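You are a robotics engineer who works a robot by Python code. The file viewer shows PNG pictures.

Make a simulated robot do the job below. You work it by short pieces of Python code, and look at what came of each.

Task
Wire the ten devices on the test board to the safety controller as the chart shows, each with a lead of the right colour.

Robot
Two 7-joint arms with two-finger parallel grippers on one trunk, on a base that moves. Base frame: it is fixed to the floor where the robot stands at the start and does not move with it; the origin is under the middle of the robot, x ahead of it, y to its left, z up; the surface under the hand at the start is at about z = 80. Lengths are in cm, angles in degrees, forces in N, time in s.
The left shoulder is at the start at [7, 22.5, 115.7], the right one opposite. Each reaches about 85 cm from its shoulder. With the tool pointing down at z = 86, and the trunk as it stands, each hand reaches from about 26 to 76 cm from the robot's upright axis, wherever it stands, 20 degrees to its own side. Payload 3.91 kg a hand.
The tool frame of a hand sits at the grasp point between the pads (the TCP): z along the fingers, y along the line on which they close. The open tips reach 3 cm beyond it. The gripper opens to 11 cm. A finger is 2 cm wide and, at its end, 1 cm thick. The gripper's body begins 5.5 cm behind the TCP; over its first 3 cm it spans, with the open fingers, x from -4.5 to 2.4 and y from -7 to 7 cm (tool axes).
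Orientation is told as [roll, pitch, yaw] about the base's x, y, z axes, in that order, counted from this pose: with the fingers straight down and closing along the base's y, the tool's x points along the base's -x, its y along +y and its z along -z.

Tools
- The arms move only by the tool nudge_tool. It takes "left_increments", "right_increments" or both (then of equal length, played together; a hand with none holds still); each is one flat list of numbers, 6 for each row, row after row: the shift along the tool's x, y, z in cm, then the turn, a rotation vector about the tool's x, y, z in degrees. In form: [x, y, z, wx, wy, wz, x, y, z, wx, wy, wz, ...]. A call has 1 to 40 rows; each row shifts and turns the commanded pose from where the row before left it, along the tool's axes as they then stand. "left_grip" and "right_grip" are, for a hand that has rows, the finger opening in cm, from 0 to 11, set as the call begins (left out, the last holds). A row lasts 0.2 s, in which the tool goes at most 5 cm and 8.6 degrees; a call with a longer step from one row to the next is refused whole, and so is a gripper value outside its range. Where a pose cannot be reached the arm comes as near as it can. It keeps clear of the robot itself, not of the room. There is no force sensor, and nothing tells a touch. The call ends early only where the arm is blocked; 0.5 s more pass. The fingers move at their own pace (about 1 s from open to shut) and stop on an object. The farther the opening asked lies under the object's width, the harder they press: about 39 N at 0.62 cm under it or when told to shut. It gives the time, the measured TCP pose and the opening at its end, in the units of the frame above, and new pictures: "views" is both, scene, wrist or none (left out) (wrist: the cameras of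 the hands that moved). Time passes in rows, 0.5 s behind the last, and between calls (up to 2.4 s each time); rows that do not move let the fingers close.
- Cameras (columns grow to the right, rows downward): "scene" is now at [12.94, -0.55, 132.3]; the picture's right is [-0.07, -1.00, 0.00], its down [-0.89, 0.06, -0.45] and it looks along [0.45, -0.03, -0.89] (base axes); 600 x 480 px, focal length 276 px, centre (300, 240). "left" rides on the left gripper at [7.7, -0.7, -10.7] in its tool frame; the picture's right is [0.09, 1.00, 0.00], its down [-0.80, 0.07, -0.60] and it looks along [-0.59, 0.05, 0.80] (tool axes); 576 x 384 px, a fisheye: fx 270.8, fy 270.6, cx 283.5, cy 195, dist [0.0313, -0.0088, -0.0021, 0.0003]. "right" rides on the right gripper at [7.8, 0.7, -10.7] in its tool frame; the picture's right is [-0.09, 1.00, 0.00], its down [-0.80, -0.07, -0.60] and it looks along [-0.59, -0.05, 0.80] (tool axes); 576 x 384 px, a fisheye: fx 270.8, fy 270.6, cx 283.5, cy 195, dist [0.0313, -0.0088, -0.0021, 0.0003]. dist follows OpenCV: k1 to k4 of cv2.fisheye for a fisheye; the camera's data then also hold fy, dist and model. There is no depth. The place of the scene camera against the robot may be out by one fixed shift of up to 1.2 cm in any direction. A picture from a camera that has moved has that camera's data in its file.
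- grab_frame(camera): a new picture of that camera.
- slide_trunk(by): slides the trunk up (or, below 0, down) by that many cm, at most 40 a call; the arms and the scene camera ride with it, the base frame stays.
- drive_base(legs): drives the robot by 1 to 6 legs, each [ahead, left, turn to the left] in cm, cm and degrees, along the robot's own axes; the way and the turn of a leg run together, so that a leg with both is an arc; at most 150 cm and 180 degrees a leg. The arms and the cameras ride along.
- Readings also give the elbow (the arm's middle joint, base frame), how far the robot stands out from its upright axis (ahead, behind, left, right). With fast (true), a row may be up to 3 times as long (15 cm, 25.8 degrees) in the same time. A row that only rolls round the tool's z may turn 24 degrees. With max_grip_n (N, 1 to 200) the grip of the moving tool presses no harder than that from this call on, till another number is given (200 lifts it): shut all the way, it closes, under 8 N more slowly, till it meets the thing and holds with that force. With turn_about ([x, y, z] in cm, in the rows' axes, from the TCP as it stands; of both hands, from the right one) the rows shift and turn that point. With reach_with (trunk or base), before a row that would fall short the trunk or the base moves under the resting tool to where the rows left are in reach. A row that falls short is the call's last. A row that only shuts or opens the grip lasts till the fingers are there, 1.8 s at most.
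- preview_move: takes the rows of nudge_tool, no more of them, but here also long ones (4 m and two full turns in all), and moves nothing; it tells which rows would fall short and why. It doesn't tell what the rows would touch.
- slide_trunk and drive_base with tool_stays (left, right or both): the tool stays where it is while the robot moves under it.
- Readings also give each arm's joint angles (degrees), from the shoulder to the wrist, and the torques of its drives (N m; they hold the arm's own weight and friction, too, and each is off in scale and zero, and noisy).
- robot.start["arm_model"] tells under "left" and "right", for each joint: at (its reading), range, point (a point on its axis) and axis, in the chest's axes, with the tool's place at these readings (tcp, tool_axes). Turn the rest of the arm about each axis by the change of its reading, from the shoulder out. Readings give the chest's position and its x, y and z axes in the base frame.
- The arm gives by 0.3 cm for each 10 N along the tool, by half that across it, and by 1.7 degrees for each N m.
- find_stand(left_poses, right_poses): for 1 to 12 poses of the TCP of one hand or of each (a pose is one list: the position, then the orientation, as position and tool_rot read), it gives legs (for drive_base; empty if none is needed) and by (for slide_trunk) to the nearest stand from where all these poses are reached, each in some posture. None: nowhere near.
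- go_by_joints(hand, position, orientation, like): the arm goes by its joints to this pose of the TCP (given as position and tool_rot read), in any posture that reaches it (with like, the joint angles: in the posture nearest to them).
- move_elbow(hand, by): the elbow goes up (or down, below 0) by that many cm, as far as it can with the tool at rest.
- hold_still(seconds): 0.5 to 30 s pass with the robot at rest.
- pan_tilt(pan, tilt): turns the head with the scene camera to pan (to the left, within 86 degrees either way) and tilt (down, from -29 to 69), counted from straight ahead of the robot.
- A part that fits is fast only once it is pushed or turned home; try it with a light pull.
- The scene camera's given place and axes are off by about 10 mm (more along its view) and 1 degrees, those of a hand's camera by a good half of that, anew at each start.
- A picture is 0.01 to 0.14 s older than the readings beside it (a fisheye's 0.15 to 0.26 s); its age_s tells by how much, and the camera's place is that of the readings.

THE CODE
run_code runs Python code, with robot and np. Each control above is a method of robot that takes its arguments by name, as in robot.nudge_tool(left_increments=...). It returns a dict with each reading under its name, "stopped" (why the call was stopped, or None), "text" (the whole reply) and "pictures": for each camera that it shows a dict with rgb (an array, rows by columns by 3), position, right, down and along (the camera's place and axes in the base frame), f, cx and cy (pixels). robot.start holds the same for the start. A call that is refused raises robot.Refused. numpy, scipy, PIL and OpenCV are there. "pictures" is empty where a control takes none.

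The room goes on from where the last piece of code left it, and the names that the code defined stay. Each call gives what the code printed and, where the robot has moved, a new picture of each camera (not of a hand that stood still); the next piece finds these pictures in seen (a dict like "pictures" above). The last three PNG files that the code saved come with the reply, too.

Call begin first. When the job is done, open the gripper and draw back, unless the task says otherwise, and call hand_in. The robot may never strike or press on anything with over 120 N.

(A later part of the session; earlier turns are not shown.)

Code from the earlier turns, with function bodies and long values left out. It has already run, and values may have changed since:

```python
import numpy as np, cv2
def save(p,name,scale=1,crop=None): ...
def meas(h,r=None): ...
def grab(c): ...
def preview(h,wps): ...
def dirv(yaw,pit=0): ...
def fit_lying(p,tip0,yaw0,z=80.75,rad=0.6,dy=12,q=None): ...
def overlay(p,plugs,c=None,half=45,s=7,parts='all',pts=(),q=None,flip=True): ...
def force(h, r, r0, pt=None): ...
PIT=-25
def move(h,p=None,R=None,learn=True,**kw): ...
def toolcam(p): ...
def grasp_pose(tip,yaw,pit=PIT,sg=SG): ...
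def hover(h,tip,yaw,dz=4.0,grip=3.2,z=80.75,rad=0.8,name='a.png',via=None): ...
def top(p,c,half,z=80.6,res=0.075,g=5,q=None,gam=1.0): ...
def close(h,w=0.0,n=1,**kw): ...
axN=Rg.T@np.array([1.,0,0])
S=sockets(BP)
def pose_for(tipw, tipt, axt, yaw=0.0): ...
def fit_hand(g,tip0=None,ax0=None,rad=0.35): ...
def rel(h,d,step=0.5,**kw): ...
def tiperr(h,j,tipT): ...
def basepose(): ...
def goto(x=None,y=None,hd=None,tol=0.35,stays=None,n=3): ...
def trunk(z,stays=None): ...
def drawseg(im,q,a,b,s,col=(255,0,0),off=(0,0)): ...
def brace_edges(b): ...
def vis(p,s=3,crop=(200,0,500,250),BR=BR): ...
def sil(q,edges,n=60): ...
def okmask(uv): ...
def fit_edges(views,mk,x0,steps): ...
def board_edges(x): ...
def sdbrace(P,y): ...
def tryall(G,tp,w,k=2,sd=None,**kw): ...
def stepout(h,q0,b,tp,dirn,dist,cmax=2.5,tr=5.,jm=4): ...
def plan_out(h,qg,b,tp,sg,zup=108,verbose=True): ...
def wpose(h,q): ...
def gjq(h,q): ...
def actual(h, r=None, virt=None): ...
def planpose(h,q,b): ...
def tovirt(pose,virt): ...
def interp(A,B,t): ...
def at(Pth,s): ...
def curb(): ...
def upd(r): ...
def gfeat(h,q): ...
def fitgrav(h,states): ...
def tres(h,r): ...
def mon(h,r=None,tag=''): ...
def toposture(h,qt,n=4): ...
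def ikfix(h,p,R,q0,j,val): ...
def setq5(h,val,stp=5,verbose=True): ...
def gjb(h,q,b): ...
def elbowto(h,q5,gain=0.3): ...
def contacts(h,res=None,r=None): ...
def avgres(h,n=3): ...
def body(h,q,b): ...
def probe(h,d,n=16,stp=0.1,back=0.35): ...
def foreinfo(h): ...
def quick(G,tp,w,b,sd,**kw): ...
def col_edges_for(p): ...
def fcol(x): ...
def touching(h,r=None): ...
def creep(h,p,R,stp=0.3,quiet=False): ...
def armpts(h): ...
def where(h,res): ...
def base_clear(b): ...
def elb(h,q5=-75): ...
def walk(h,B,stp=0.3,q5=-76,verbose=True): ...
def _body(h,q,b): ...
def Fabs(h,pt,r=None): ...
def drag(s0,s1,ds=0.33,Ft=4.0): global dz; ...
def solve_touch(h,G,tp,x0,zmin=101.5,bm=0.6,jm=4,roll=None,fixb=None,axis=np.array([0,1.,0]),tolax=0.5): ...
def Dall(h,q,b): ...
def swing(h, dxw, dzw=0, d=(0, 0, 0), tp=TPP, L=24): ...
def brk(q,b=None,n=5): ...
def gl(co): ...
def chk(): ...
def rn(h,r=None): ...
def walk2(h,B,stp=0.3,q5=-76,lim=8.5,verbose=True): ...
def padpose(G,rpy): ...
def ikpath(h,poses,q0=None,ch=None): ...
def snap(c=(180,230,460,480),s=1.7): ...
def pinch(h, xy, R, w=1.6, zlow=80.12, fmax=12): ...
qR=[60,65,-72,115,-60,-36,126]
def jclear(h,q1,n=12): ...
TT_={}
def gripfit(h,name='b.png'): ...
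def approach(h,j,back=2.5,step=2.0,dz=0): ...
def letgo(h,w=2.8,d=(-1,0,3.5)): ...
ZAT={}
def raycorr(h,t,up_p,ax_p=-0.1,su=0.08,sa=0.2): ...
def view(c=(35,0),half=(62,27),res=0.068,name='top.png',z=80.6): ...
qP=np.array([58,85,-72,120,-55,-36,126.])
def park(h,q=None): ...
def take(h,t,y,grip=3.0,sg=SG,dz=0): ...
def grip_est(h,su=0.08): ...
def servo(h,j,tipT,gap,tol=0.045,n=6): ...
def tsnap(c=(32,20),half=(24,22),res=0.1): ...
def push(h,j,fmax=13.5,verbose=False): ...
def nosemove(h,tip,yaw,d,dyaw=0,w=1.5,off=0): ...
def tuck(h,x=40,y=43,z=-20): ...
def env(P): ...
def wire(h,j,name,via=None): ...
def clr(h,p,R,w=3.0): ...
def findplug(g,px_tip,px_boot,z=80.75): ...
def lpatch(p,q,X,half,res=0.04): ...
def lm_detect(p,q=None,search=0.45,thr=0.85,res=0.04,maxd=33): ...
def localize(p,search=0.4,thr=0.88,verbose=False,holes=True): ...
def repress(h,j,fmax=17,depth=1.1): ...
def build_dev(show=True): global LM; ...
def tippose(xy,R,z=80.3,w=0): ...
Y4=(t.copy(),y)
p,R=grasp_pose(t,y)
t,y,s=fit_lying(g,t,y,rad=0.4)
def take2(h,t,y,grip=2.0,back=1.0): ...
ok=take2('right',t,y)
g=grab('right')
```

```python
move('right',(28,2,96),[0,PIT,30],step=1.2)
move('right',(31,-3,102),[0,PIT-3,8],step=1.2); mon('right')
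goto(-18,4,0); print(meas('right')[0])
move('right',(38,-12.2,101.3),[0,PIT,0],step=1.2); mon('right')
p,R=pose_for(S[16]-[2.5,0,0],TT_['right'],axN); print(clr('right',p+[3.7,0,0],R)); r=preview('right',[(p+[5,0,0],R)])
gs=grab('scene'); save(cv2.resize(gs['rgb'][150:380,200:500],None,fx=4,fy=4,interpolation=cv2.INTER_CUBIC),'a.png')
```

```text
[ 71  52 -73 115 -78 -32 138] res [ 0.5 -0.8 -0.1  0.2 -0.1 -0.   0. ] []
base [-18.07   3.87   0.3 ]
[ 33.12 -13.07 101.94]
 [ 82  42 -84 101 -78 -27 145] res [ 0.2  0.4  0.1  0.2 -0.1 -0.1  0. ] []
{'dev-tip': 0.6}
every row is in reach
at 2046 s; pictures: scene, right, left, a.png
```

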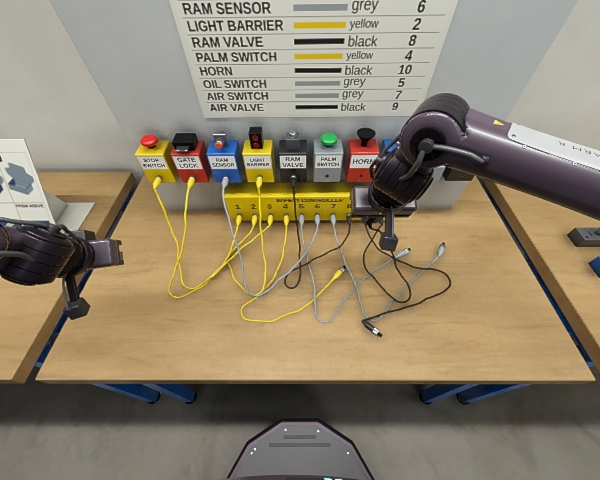

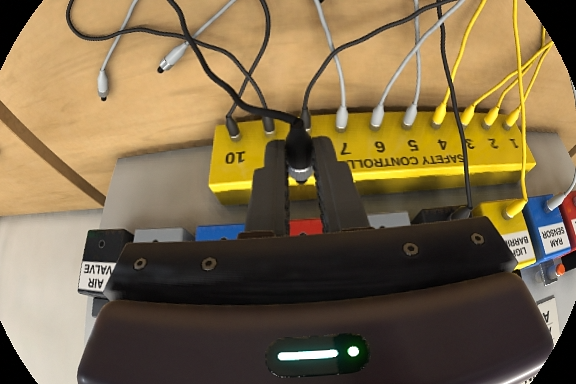

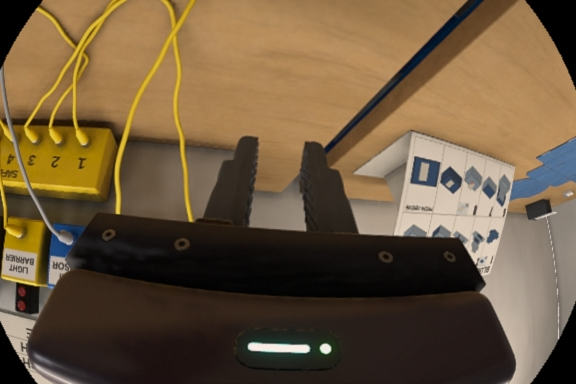

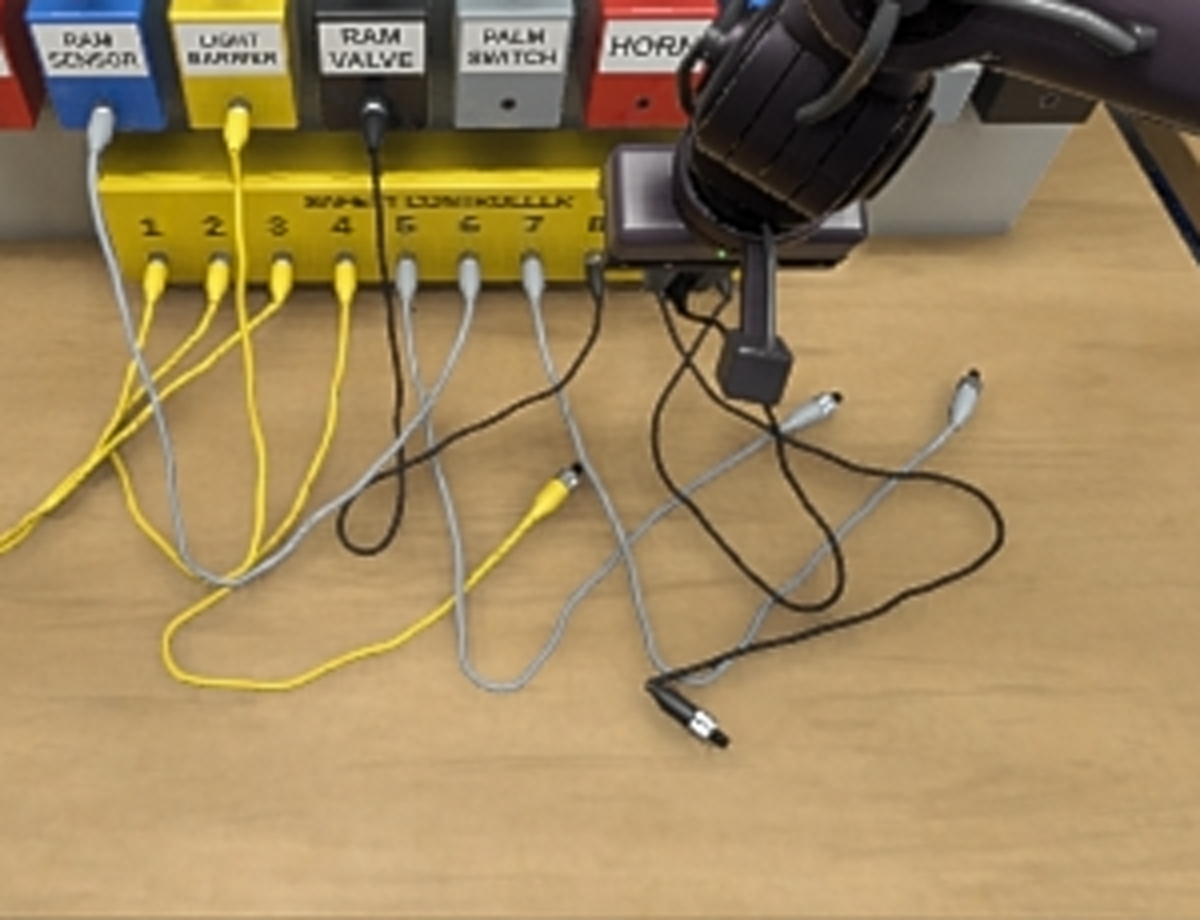

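```python
ok=wire('right',16,'blackH',via=[(42,-12.2,101.3)]); print(ok)
g=grab('right'); save(cv2.resize(g['rgb'][::-1,::-1].copy(),None,fx=2,fy=2),'a.png')
```

```text
[ 85  33 -87  77 -70 -22 131] res [ 0.1  0.3  0.1  0.3  0.1 -0.1  0. ] []
in hand: up 0.06 side 0.10 ang 0.1 -0.3 score 0.72 width 1.35
  tip: up 0.01 axial 0.08
   [-2.51 -0.02  0.01] n4 [-1.3   0.11 -0.01] n11 [-1.25 -0.01  0.04] n4
   [-1.25 -0.01  0.04] n4 [-0.36 -0.04 -0.07] n4 [-0.39 -0.05 -0.06] n11 [-0.46  0.04  0.06] n11 [-0.41  0.04  0.07] n11 [-0.44 -0.07  0.  ] n11
-0.29:-0.38/0 -0.14:-0.29/-0 0.01:-0.13/1 0.16:0.04/0 0.31:0.19/1 0.46:0.22/2 0.61:0.29/3 0.76:0.39/4 0.91:0.51/5 1.06:0.61/8 1.21:0.72/10 1.36:0.91/8 1.51:1.03/9 1.66:1.17/12 1.81:1.17/12 1.96:1.17/17 | lateral [ 0.02 -0.04] [ 1.3 -0.4] n 12
pull 1.27:1.17/3.4 1.07:1.17/-2.0 0.92:1.17/-5.0 HELD
reseat [ 1.17  0.02 -0.03] [-8.   1.5 -2.4]
True
at 2067 s; pictures: scene, right, b.png, a.png
```

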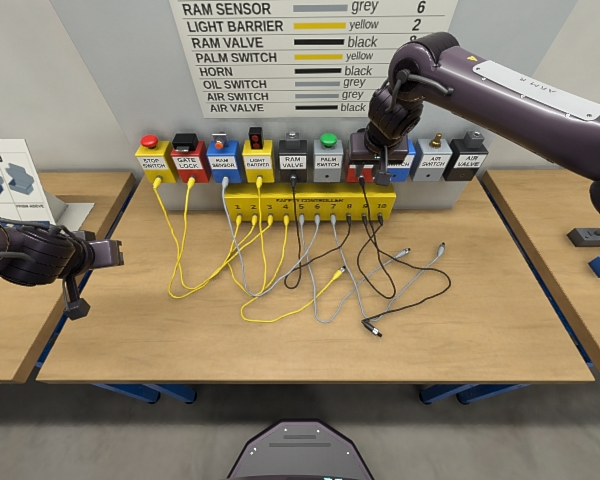

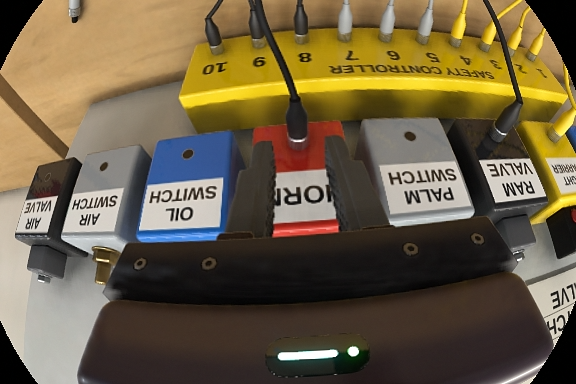

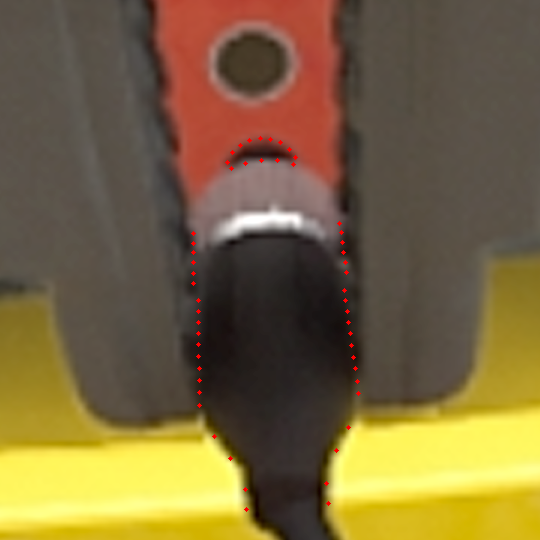

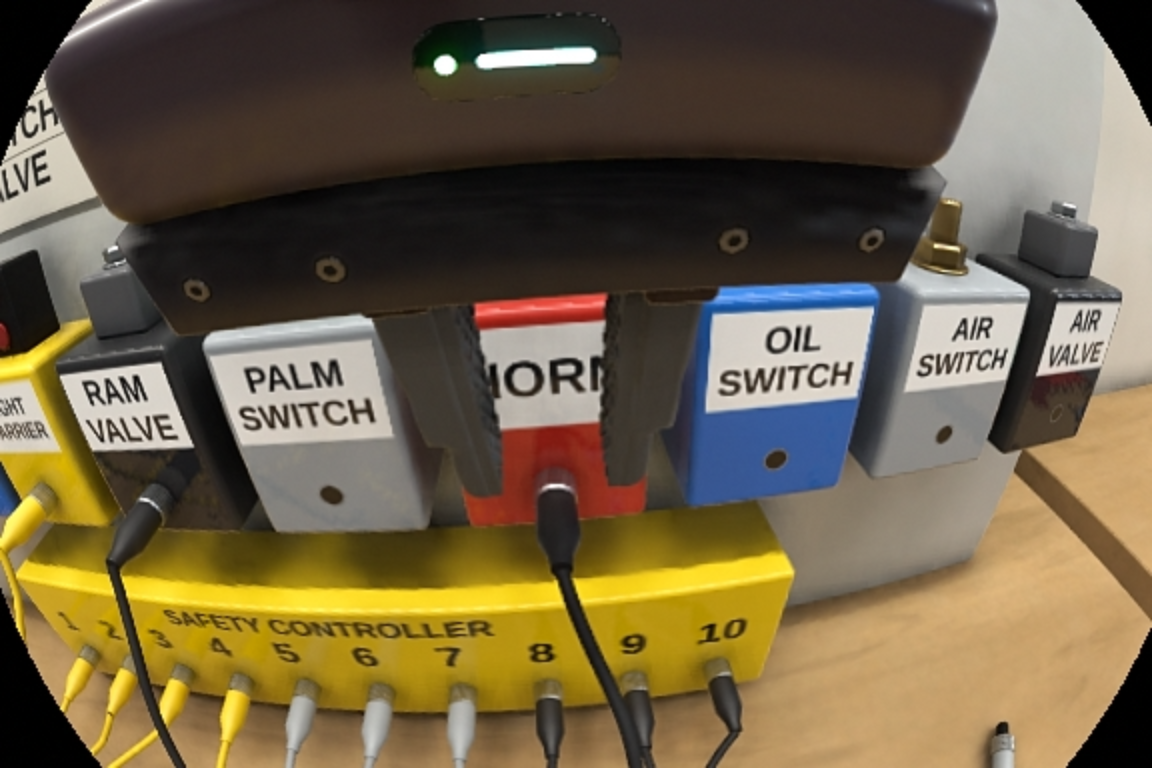

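```python
localize(g,verbose=True); cd=build_dev(show=False)
move('right',(40,-12.2,107),[0,PIT-3,3]); move('right',(33,-16,104),[0,PIT-3,8]); gjq('right',qP)
goto(-19,-19,0); gjq('left',np.array(qR,float))
gs=view((38,-12),(36,24),0.06)
t,y=hover('left',Y4[0],Y4[1],via=95,grip=2.6); mon('left')
```

```text
loc ['s15', 's17', 's18', 'd5', 'd6', 'd7', 'd8', 'd9', 'd10', 'L13', 'L14', 'L15'] [ 0.09  0.01 -0.04] [-0.04 -0.08 -0.04] [0.3 0.1 0.  0.4 0.5 0.2 0.5 0.4 0.3 0.1 0.2 0.3]
10 none | 11 19 22.8 | 12 19 22.7 | 13 18 22.7 | 14 26 22.9 | 15 10 20.0 | 16 15 29.9 | 17 1 19.9 | 18 26 22.9 | 19 22 30.0 | 
base [-19.05 -19.22   0.4 ]
plug [37.77 -8.87 80.75] -41.1 score 0.58
 [ 59  42 -80  90 -51 -20  80] res [-0.5  0.1 -0.   0.4  0.  -0.1  0. ] []
at 2081 s; pictures: scene, right, left, top.png, a.png
```

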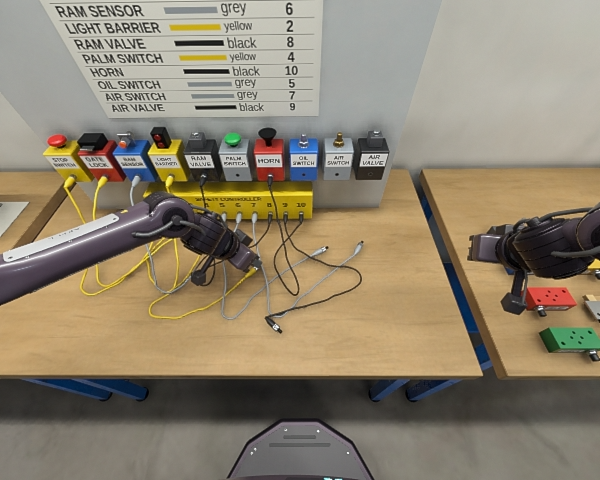

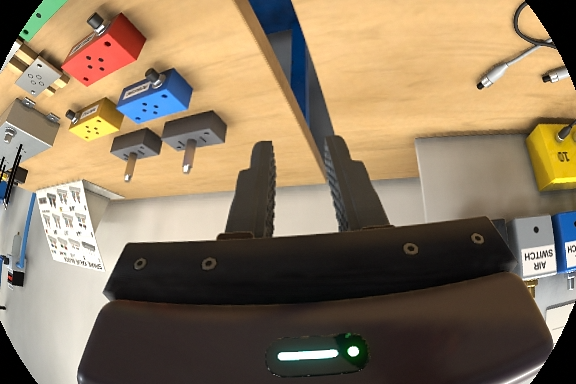

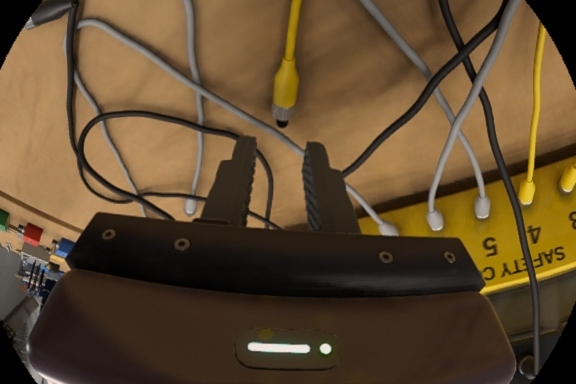

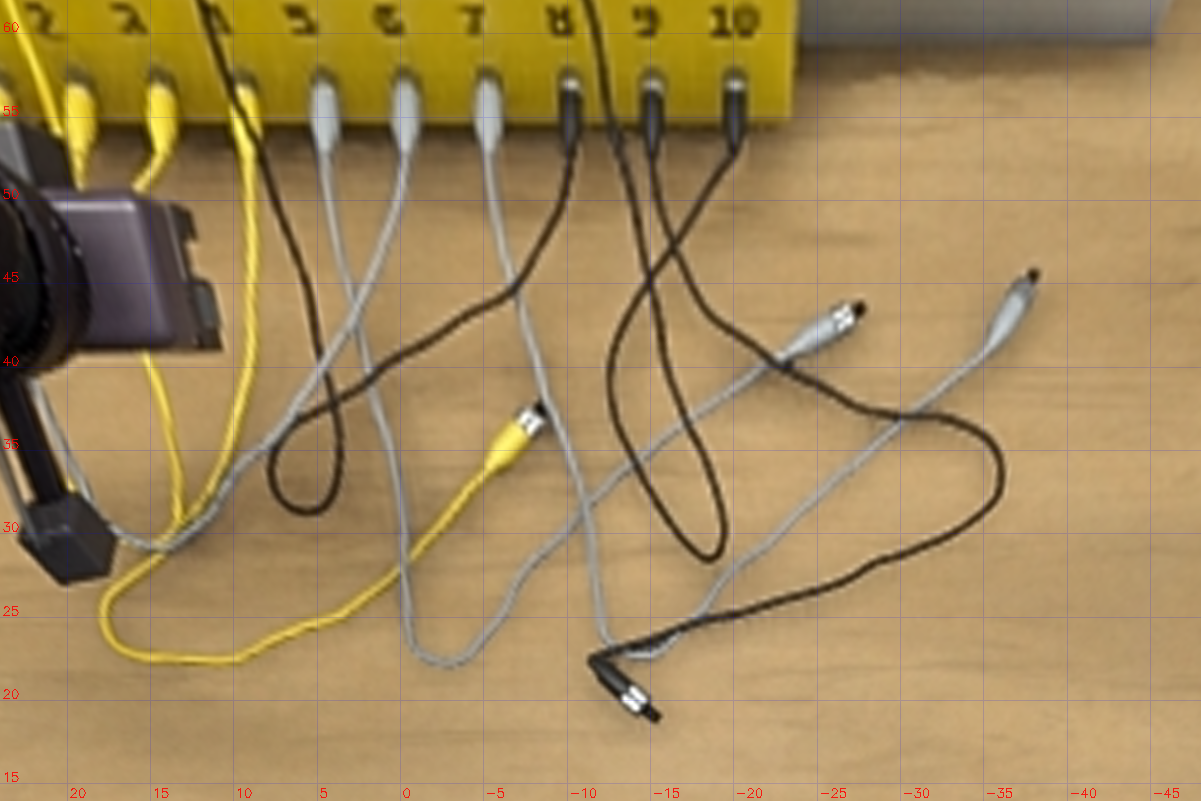

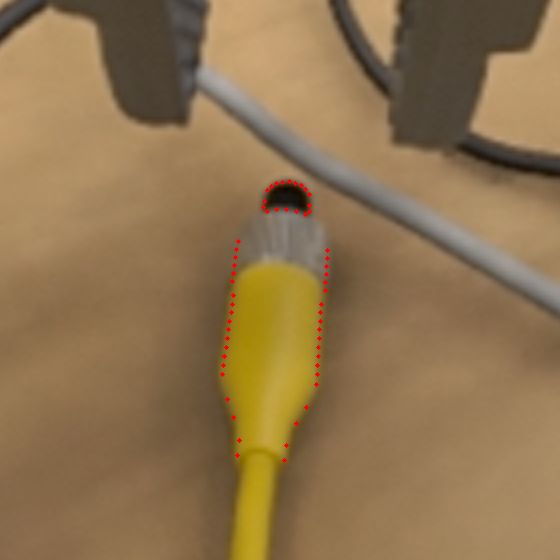

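```python
ok=take('left',t,y,grip=2.3); print(ok)
if ok:
    rel('left',np.r_[-0.8*dirv(y)[:2],1.0],step=0.8); rel('left',[0,0,3],step=1.5,pad=1); grip_est('left')
    move('left',(35,-4,94),[0,PIT,-18],step=1.2); move('left',(39,-3.6,101.3),[0,PIT,0],step=1.2); mon('left')
    p,R=pose_for(S[15]-[2.5,0,0],TT_['left'],axN); r=preview('left',[(p+[5,0,0],R)])
gs=grab('scene'); save(cv2.resize(gs['rgb'][150:380,110:410],None,fx=4,fy=4,interpolation=cv2.INTER_CUBIC),'a.png')
```

```text
at [ 0.09 -0.01  0.07] width 1.35 F [-0.5  0.7  1. ]
True
in hand: up 0.01 side 0.02 ang 0.2 -1.2 score 0.86 width 1.35
  tip: up 0.04 axial -0.05
 [ 75  38 -74  94 -80 -31 138] res [ 0.5 -0.6 -0.1 -0.3  0.1 -0.1 -0.1] []
every row is in reach
at 2090 s; pictures: scene, left, b.png, a.png
```

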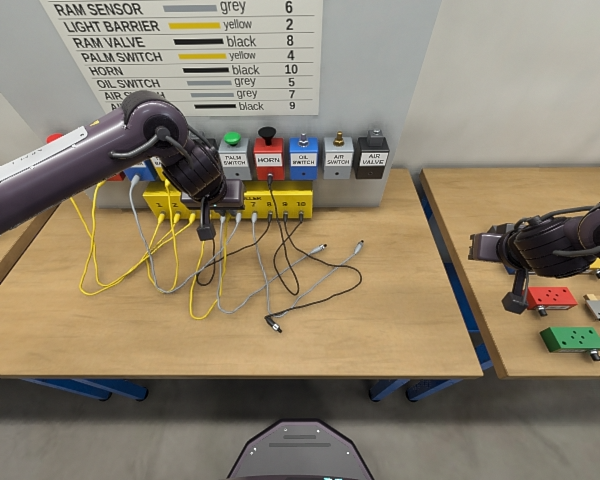

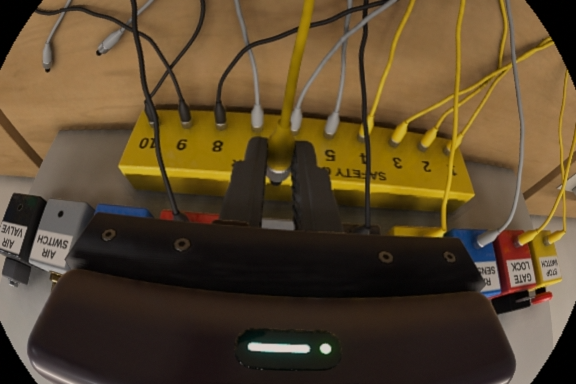

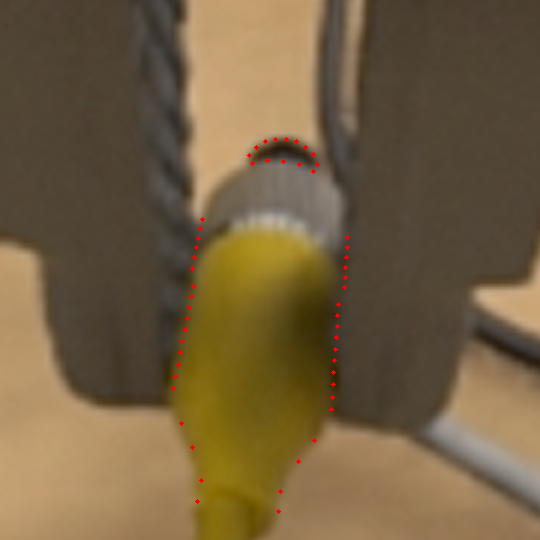

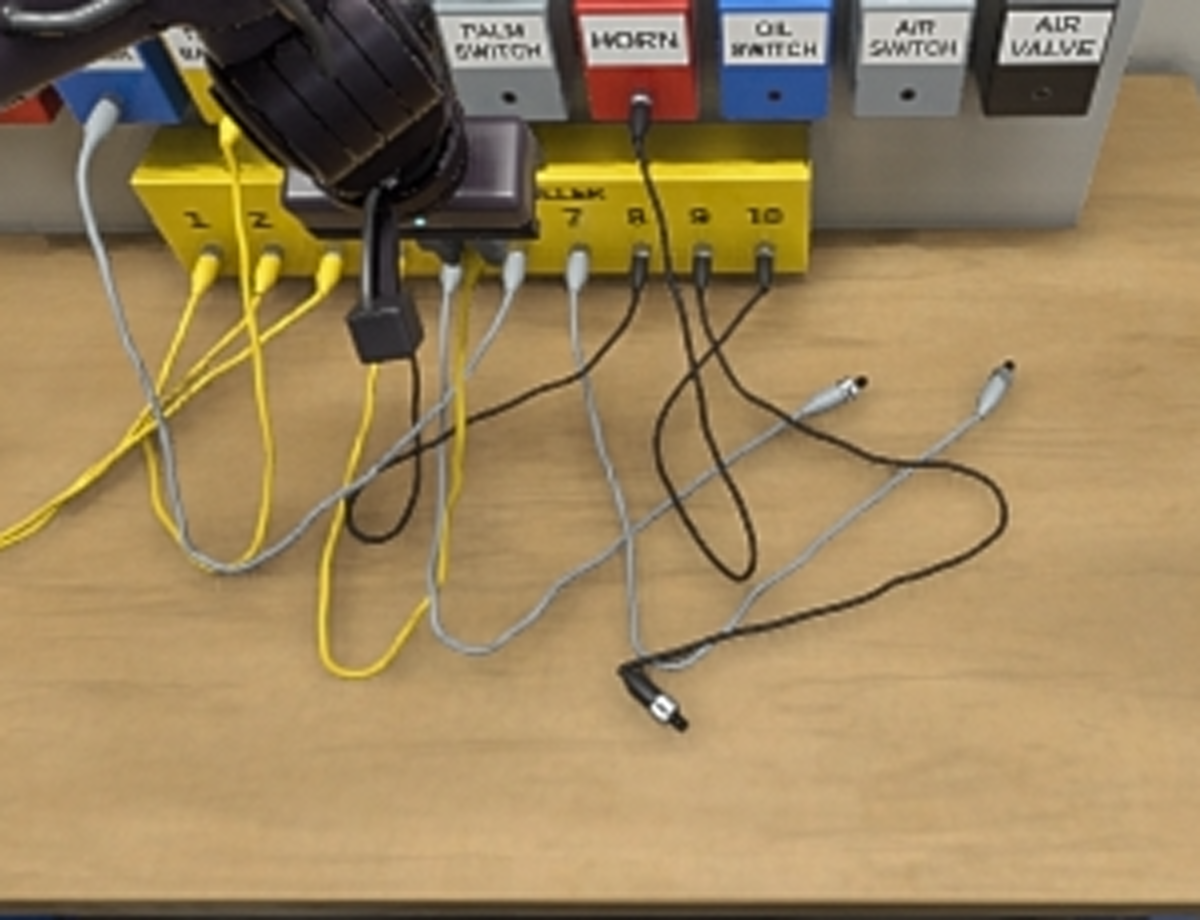

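```python
ok=wire('left',15,'yellow mid',via=[(42,-3.6,101.3)]); print(ok)
g=grab('left'); save(cv2.resize(g['rgb'][::-1,::-1].copy(),None,fx=2,fy=2),'a.png')
```

```text
[ 83  29 -83  72 -71 -23 126] res [-0.4  0.5  0.1  0.2  0.1 -0.1  0.1] []
in hand: up 0.02 side -0.02 ang -0.5 -1.0 score 0.82 width 1.35
  tip: up 0.05 axial -0.04
   [-2.48  0.1  -0.05] n12 [-1.4  -0.01  0.05] n11
   [-1.4  -0.01  0.05] n11 [-0.29 -0.01  0.08] n11 [-0.31  0.    0.08] n12 [-0.26  0.01 -0.01] n12
-0.11:-0.27/1 0.04:-0.09/0 0.19:0.11/1 0.34:0.20/2 0.49:0.23/3 0.64:0.32/4 0.79:0.46/4 0.94:0.51/5 1.09:0.63/9 1.24:0.94/6 1.39:0.94/6 1.54:1.06/7 1.69:1.08/9 1.84:1.08/12 1.99:1.08/15 | lateral [-0.01 -0.05] [-1.9 -2.7] n 11
pull 1.18:1.08/4.9 0.98:1.08/0.1 0.83:1.07/-3.4 HELD
reseat [ 1.07 -0.01 -0.04] [-5.2 -2.1 -2.2]
True
at 2108 s; pictures: scene, left, b.png, a.png
```

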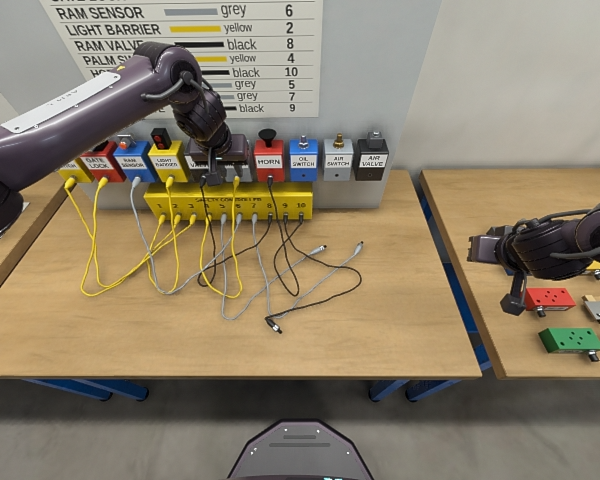

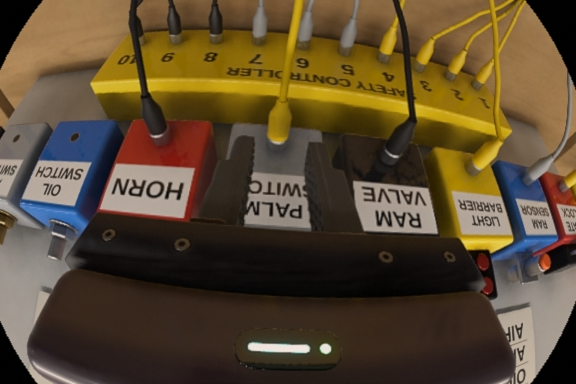

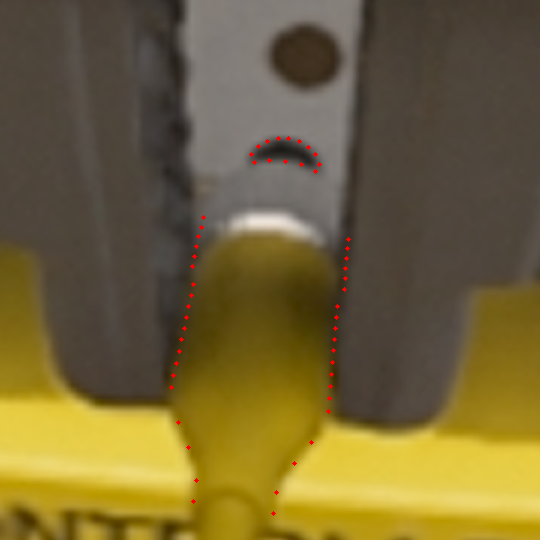

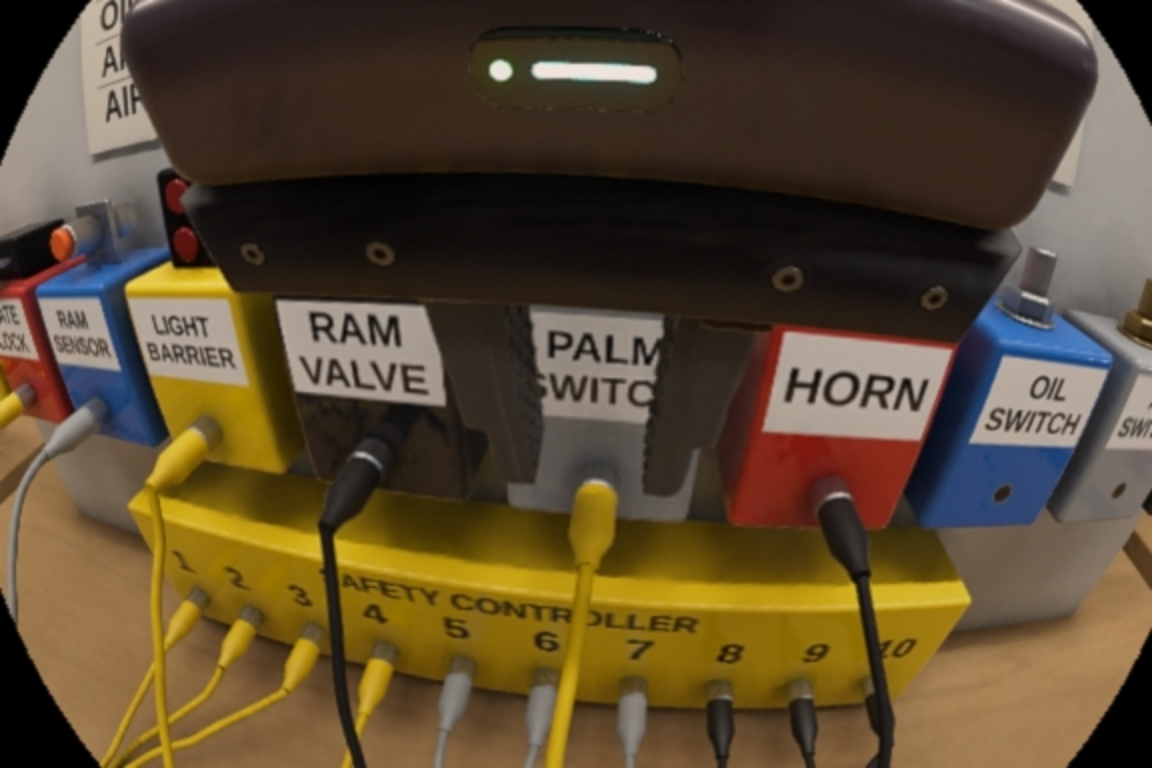

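```python
localize(g)
move('left',(40,-3.6,107),[0,PIT-3,-3]); move('left',(33,0,104),[0,PIT-3,-10])
goto(-18,-37,0); gjq('left',np.array(qR,float))
gs=view((36,-22),(32,24),0.06)
move('left',(38,-22,94),[0,PIT,-53],grip=2.4,pad=2); mon('left')
g=grab('left'); t,y,s=fit_lying(g,(43.6,-27.9),-55,rad=0.8); print(t,y,s)
save(cv2.resize(g['rgb'][::-1,::-1].copy(),None,fx=2,fy=2),'a.png'); save(overlay(g,[(t,dirv(y))],half=70,s=4),'b.png')
```

```text
base [-17.81 -37.14   0.2 ]
 [ 65  46 -74  90 -63 -11  72] res [-0.4 -0.8 -0.3 -0.1  0.1 -0.1  0.1] []
[ 44.21 -27.32  80.75] -58.69231058672098 0.5240578451500417
at 2118 s; pictures: scene, right, left, top.png, a.png, b.png
```

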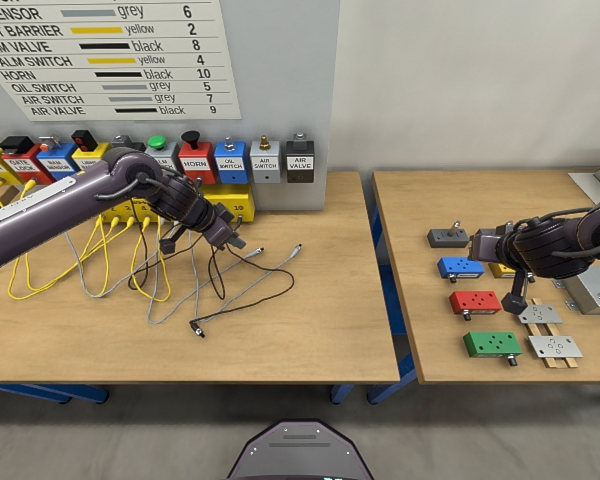

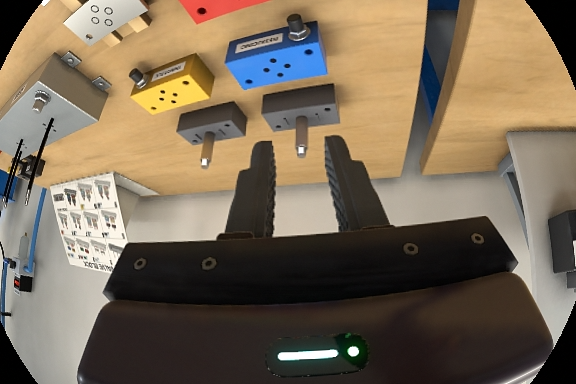

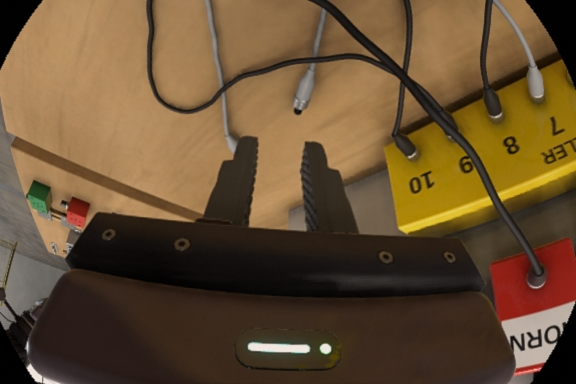

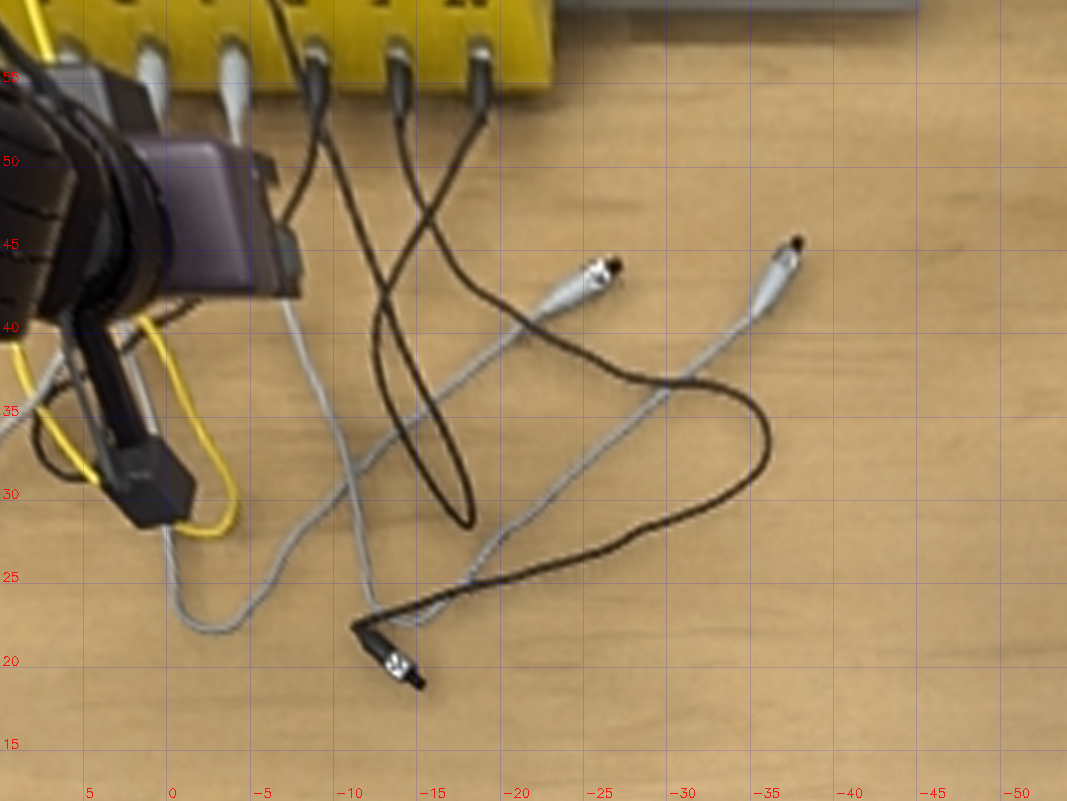

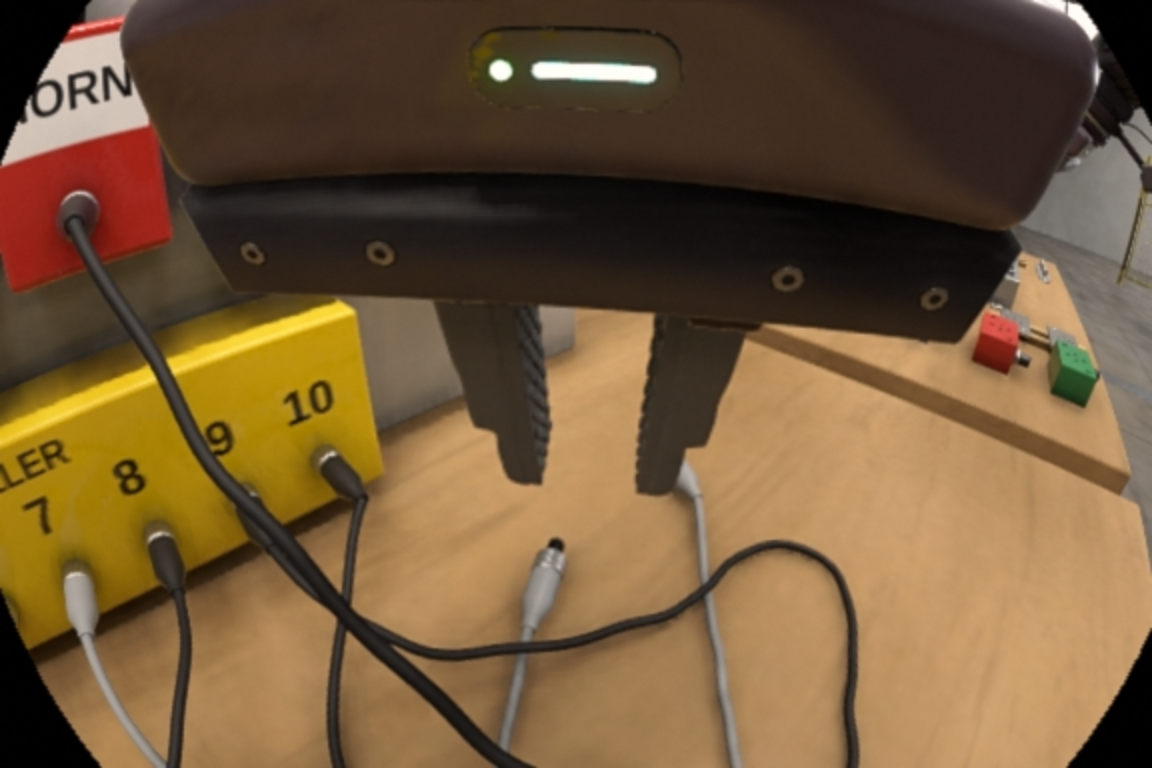

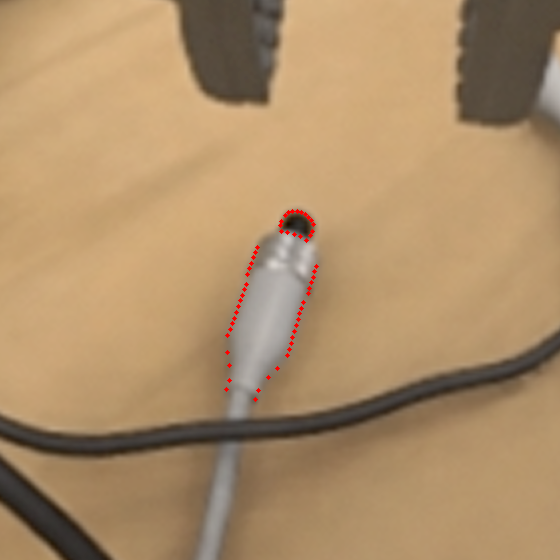

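```python
p,R=grasp_pose(t,y); print(clr('left',p,R))
move('left',p+[0,0,3.8]+1.0*dirv(y),R,grip=2.3,pad=2); g=grab('left'); mon('left')
t,y,s=fit_lying(g,t,y,rad=0.6); print(t,y,s); save(overlay(g,[(t,dirv(y))],half=80,s=4),'a.png')
if s>0.42:
    ok=take('left',t,y,grip=2.3); print(ok)
    if ok: rel('left',[0,0,3],step=1.5,pad=1); grip_est('left')
```

```text
{}
 [ 64  32 -80  67 -55  -5  57] res [-0.1 -0.9 -0.2 -0.  -0.   0.   0. ] []
[ 44.24 -27.44  80.75] -58.70165690323074 0.44917549006057006
at [-0.09  0.09 -0.02] width 1.34 F [ 0.5 -0.  -1.4]
True
in hand: up 0.16 side 0.05 ang 0.2 -0.9 score 0.87 width 1.34
  tip: up 0.15 axial 0.01
at 2123 s; pictures: scene, left, a.png, b.png
```

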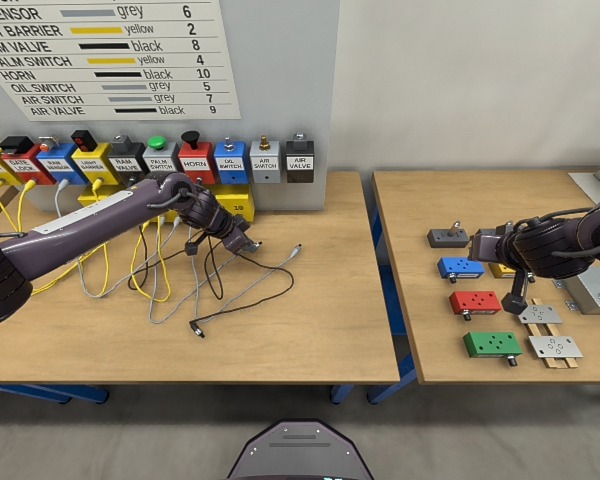

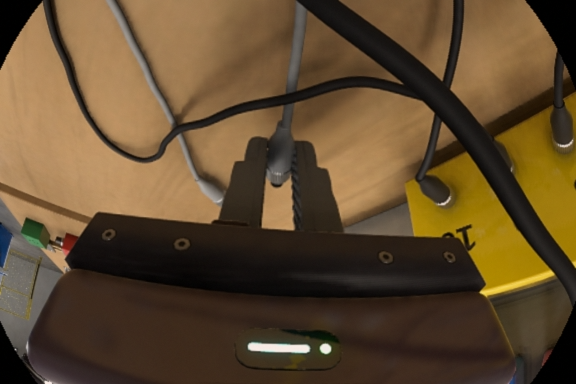

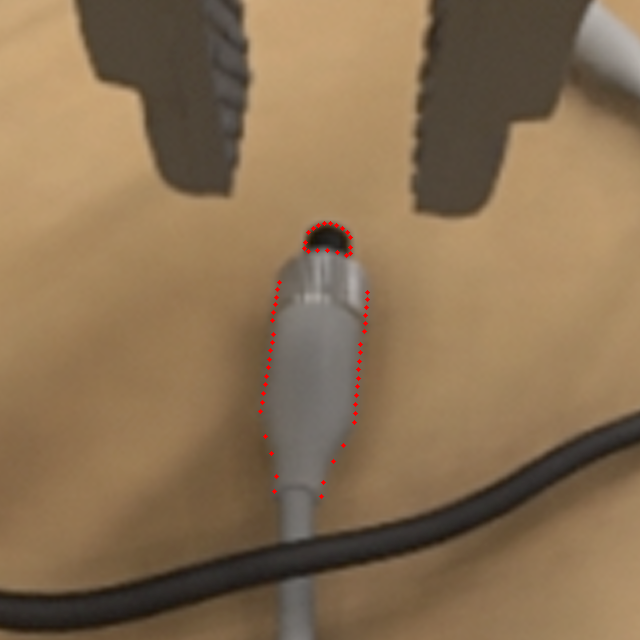

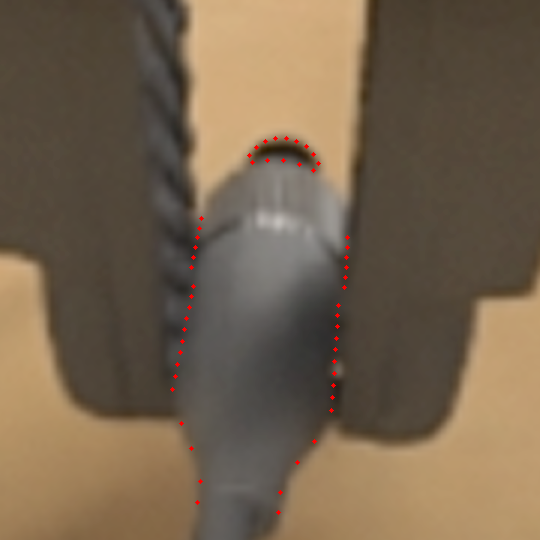

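```python
move('left',(40,-24,93),[0,PIT,-35],step=1.2,rstep=4); mon('left')
move('left',(40,-20.8,101.3),[0,PIT,0],step=1.2,rstep=4); mon('left')
p,R=pose_for(S[17]-[2.5,0,0],TT_['left'],axN); r=preview('left',[(p+[5,0,0],R)])
gs=grab('scene'); save(cv2.resize(gs['rgb'][150:380,60:360],None,fx=4,fy=4,interpolation=cv2.INTER_CUBIC),'a.png')
```

```text
[ 62  41 -72  89 -61 -23  89] res [-0.6 -0.7  0.2 -0.  -0.  -0.  -0. ] []
 [ 73  40 -72  94 -80 -32 136] res [-0.6 -0.5  0.1 -0.3  0.1 -0.1 -0. ] []
every row is in reach
at 2127 s; pictures: scene, left, a.png
```

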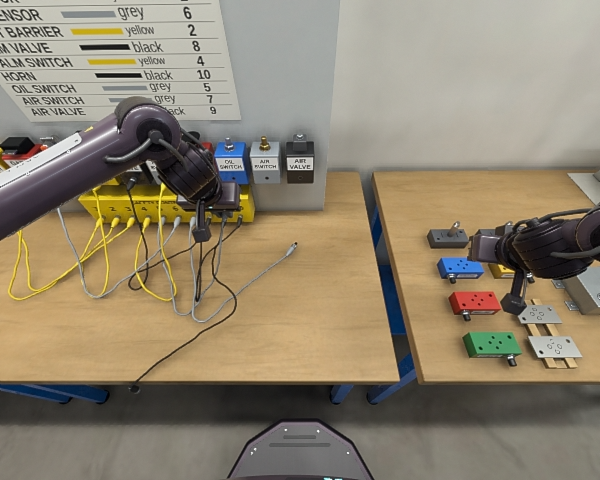

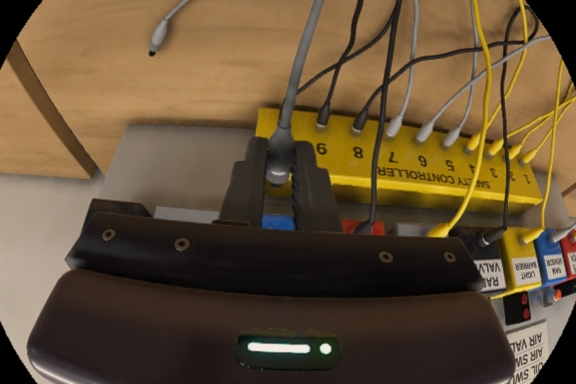

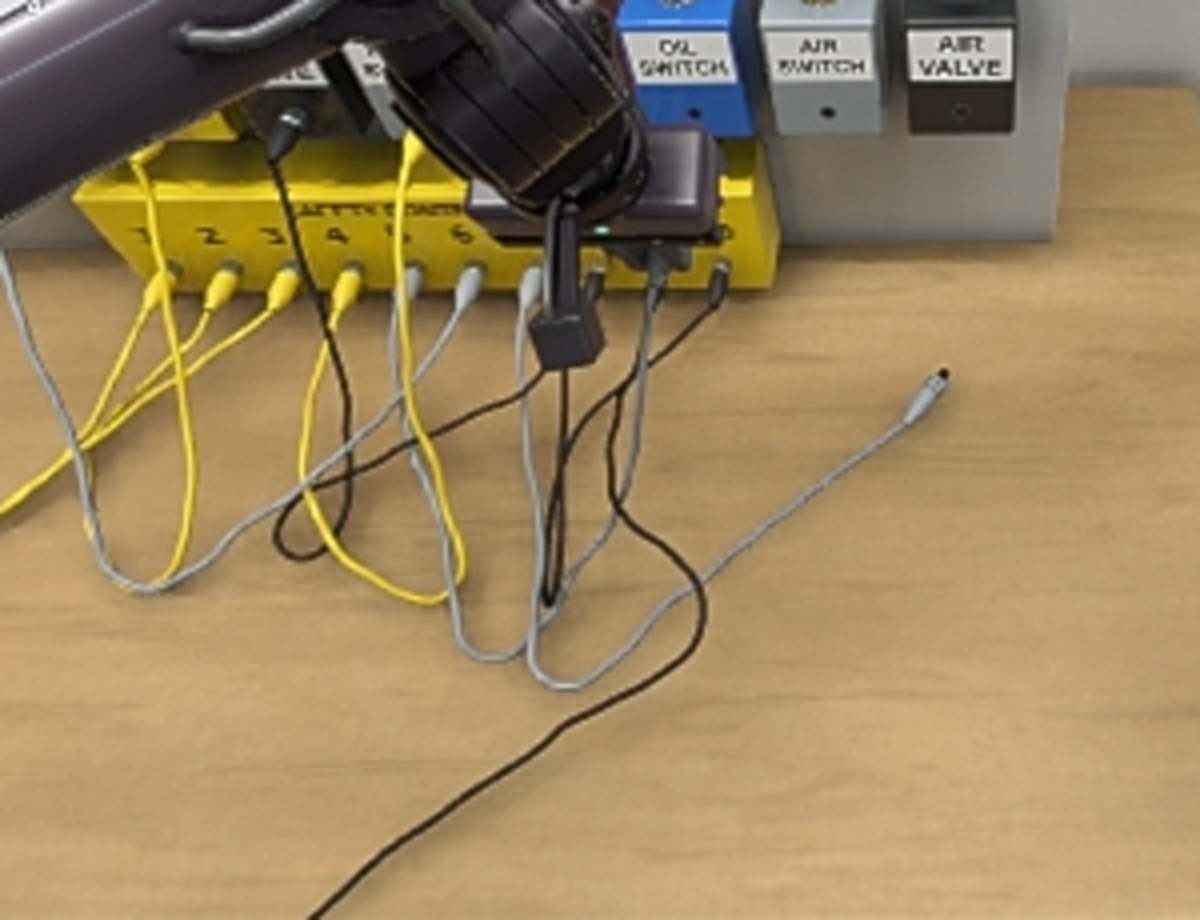

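```python
ok=wire('left',17,'grey1',via=[(42,-20.8,101.3)]); print(ok)
g=grab('left'); save(cv2.resize(g['rgb'][::-1,::-1].copy(),None,fx=2,fy=2),'a.png')
```

```text
[ 81  32 -82  75 -72 -24 127] res [-0.4  0.2  0.2  0.   0.1  0.  -0. ] []
in hand: up 0.17 side 0.03 ang 0.3 -0.4 score 0.55 width 1.33
  tip: up 0.15 axial 0.03
   [-2.38  0.17 -0.09] n5 [-1.44 -0.11  0.01] n7 [-1.42  0.02  0.01] n7
   [-1.42  0.02  0.01] n7 [-0.37 -0.03 -0.04] n7
-0.22:-0.23/-1 -0.07:-0.21/-1 0.08:-0.02/0 0.23:0.05/-1 0.38:0.17/-0 0.53:0.29/1 0.68:0.44/2 0.83:0.51/1 0.98:0.58/3 1.13:0.67/6 1.28:0.80/5 1.43:1.07/5 1.58:1.14/6 1.73:1.14/8 1.88:1.14/10 2.03:1.14/12 2.18:1.14/15 | lateral [ 0.04 -0.04] [-0.5 -7.9] n 7
pull 1.24:1.14/3.3 1.04:1.14/-1.2 0.89:1.14/-6.4 HELD
reseat [ 1.14  0.04 -0.02] [-5.8 -0.7 -7.8]
True
at 2149 s; pictures: scene, left, b.png, a.png
```

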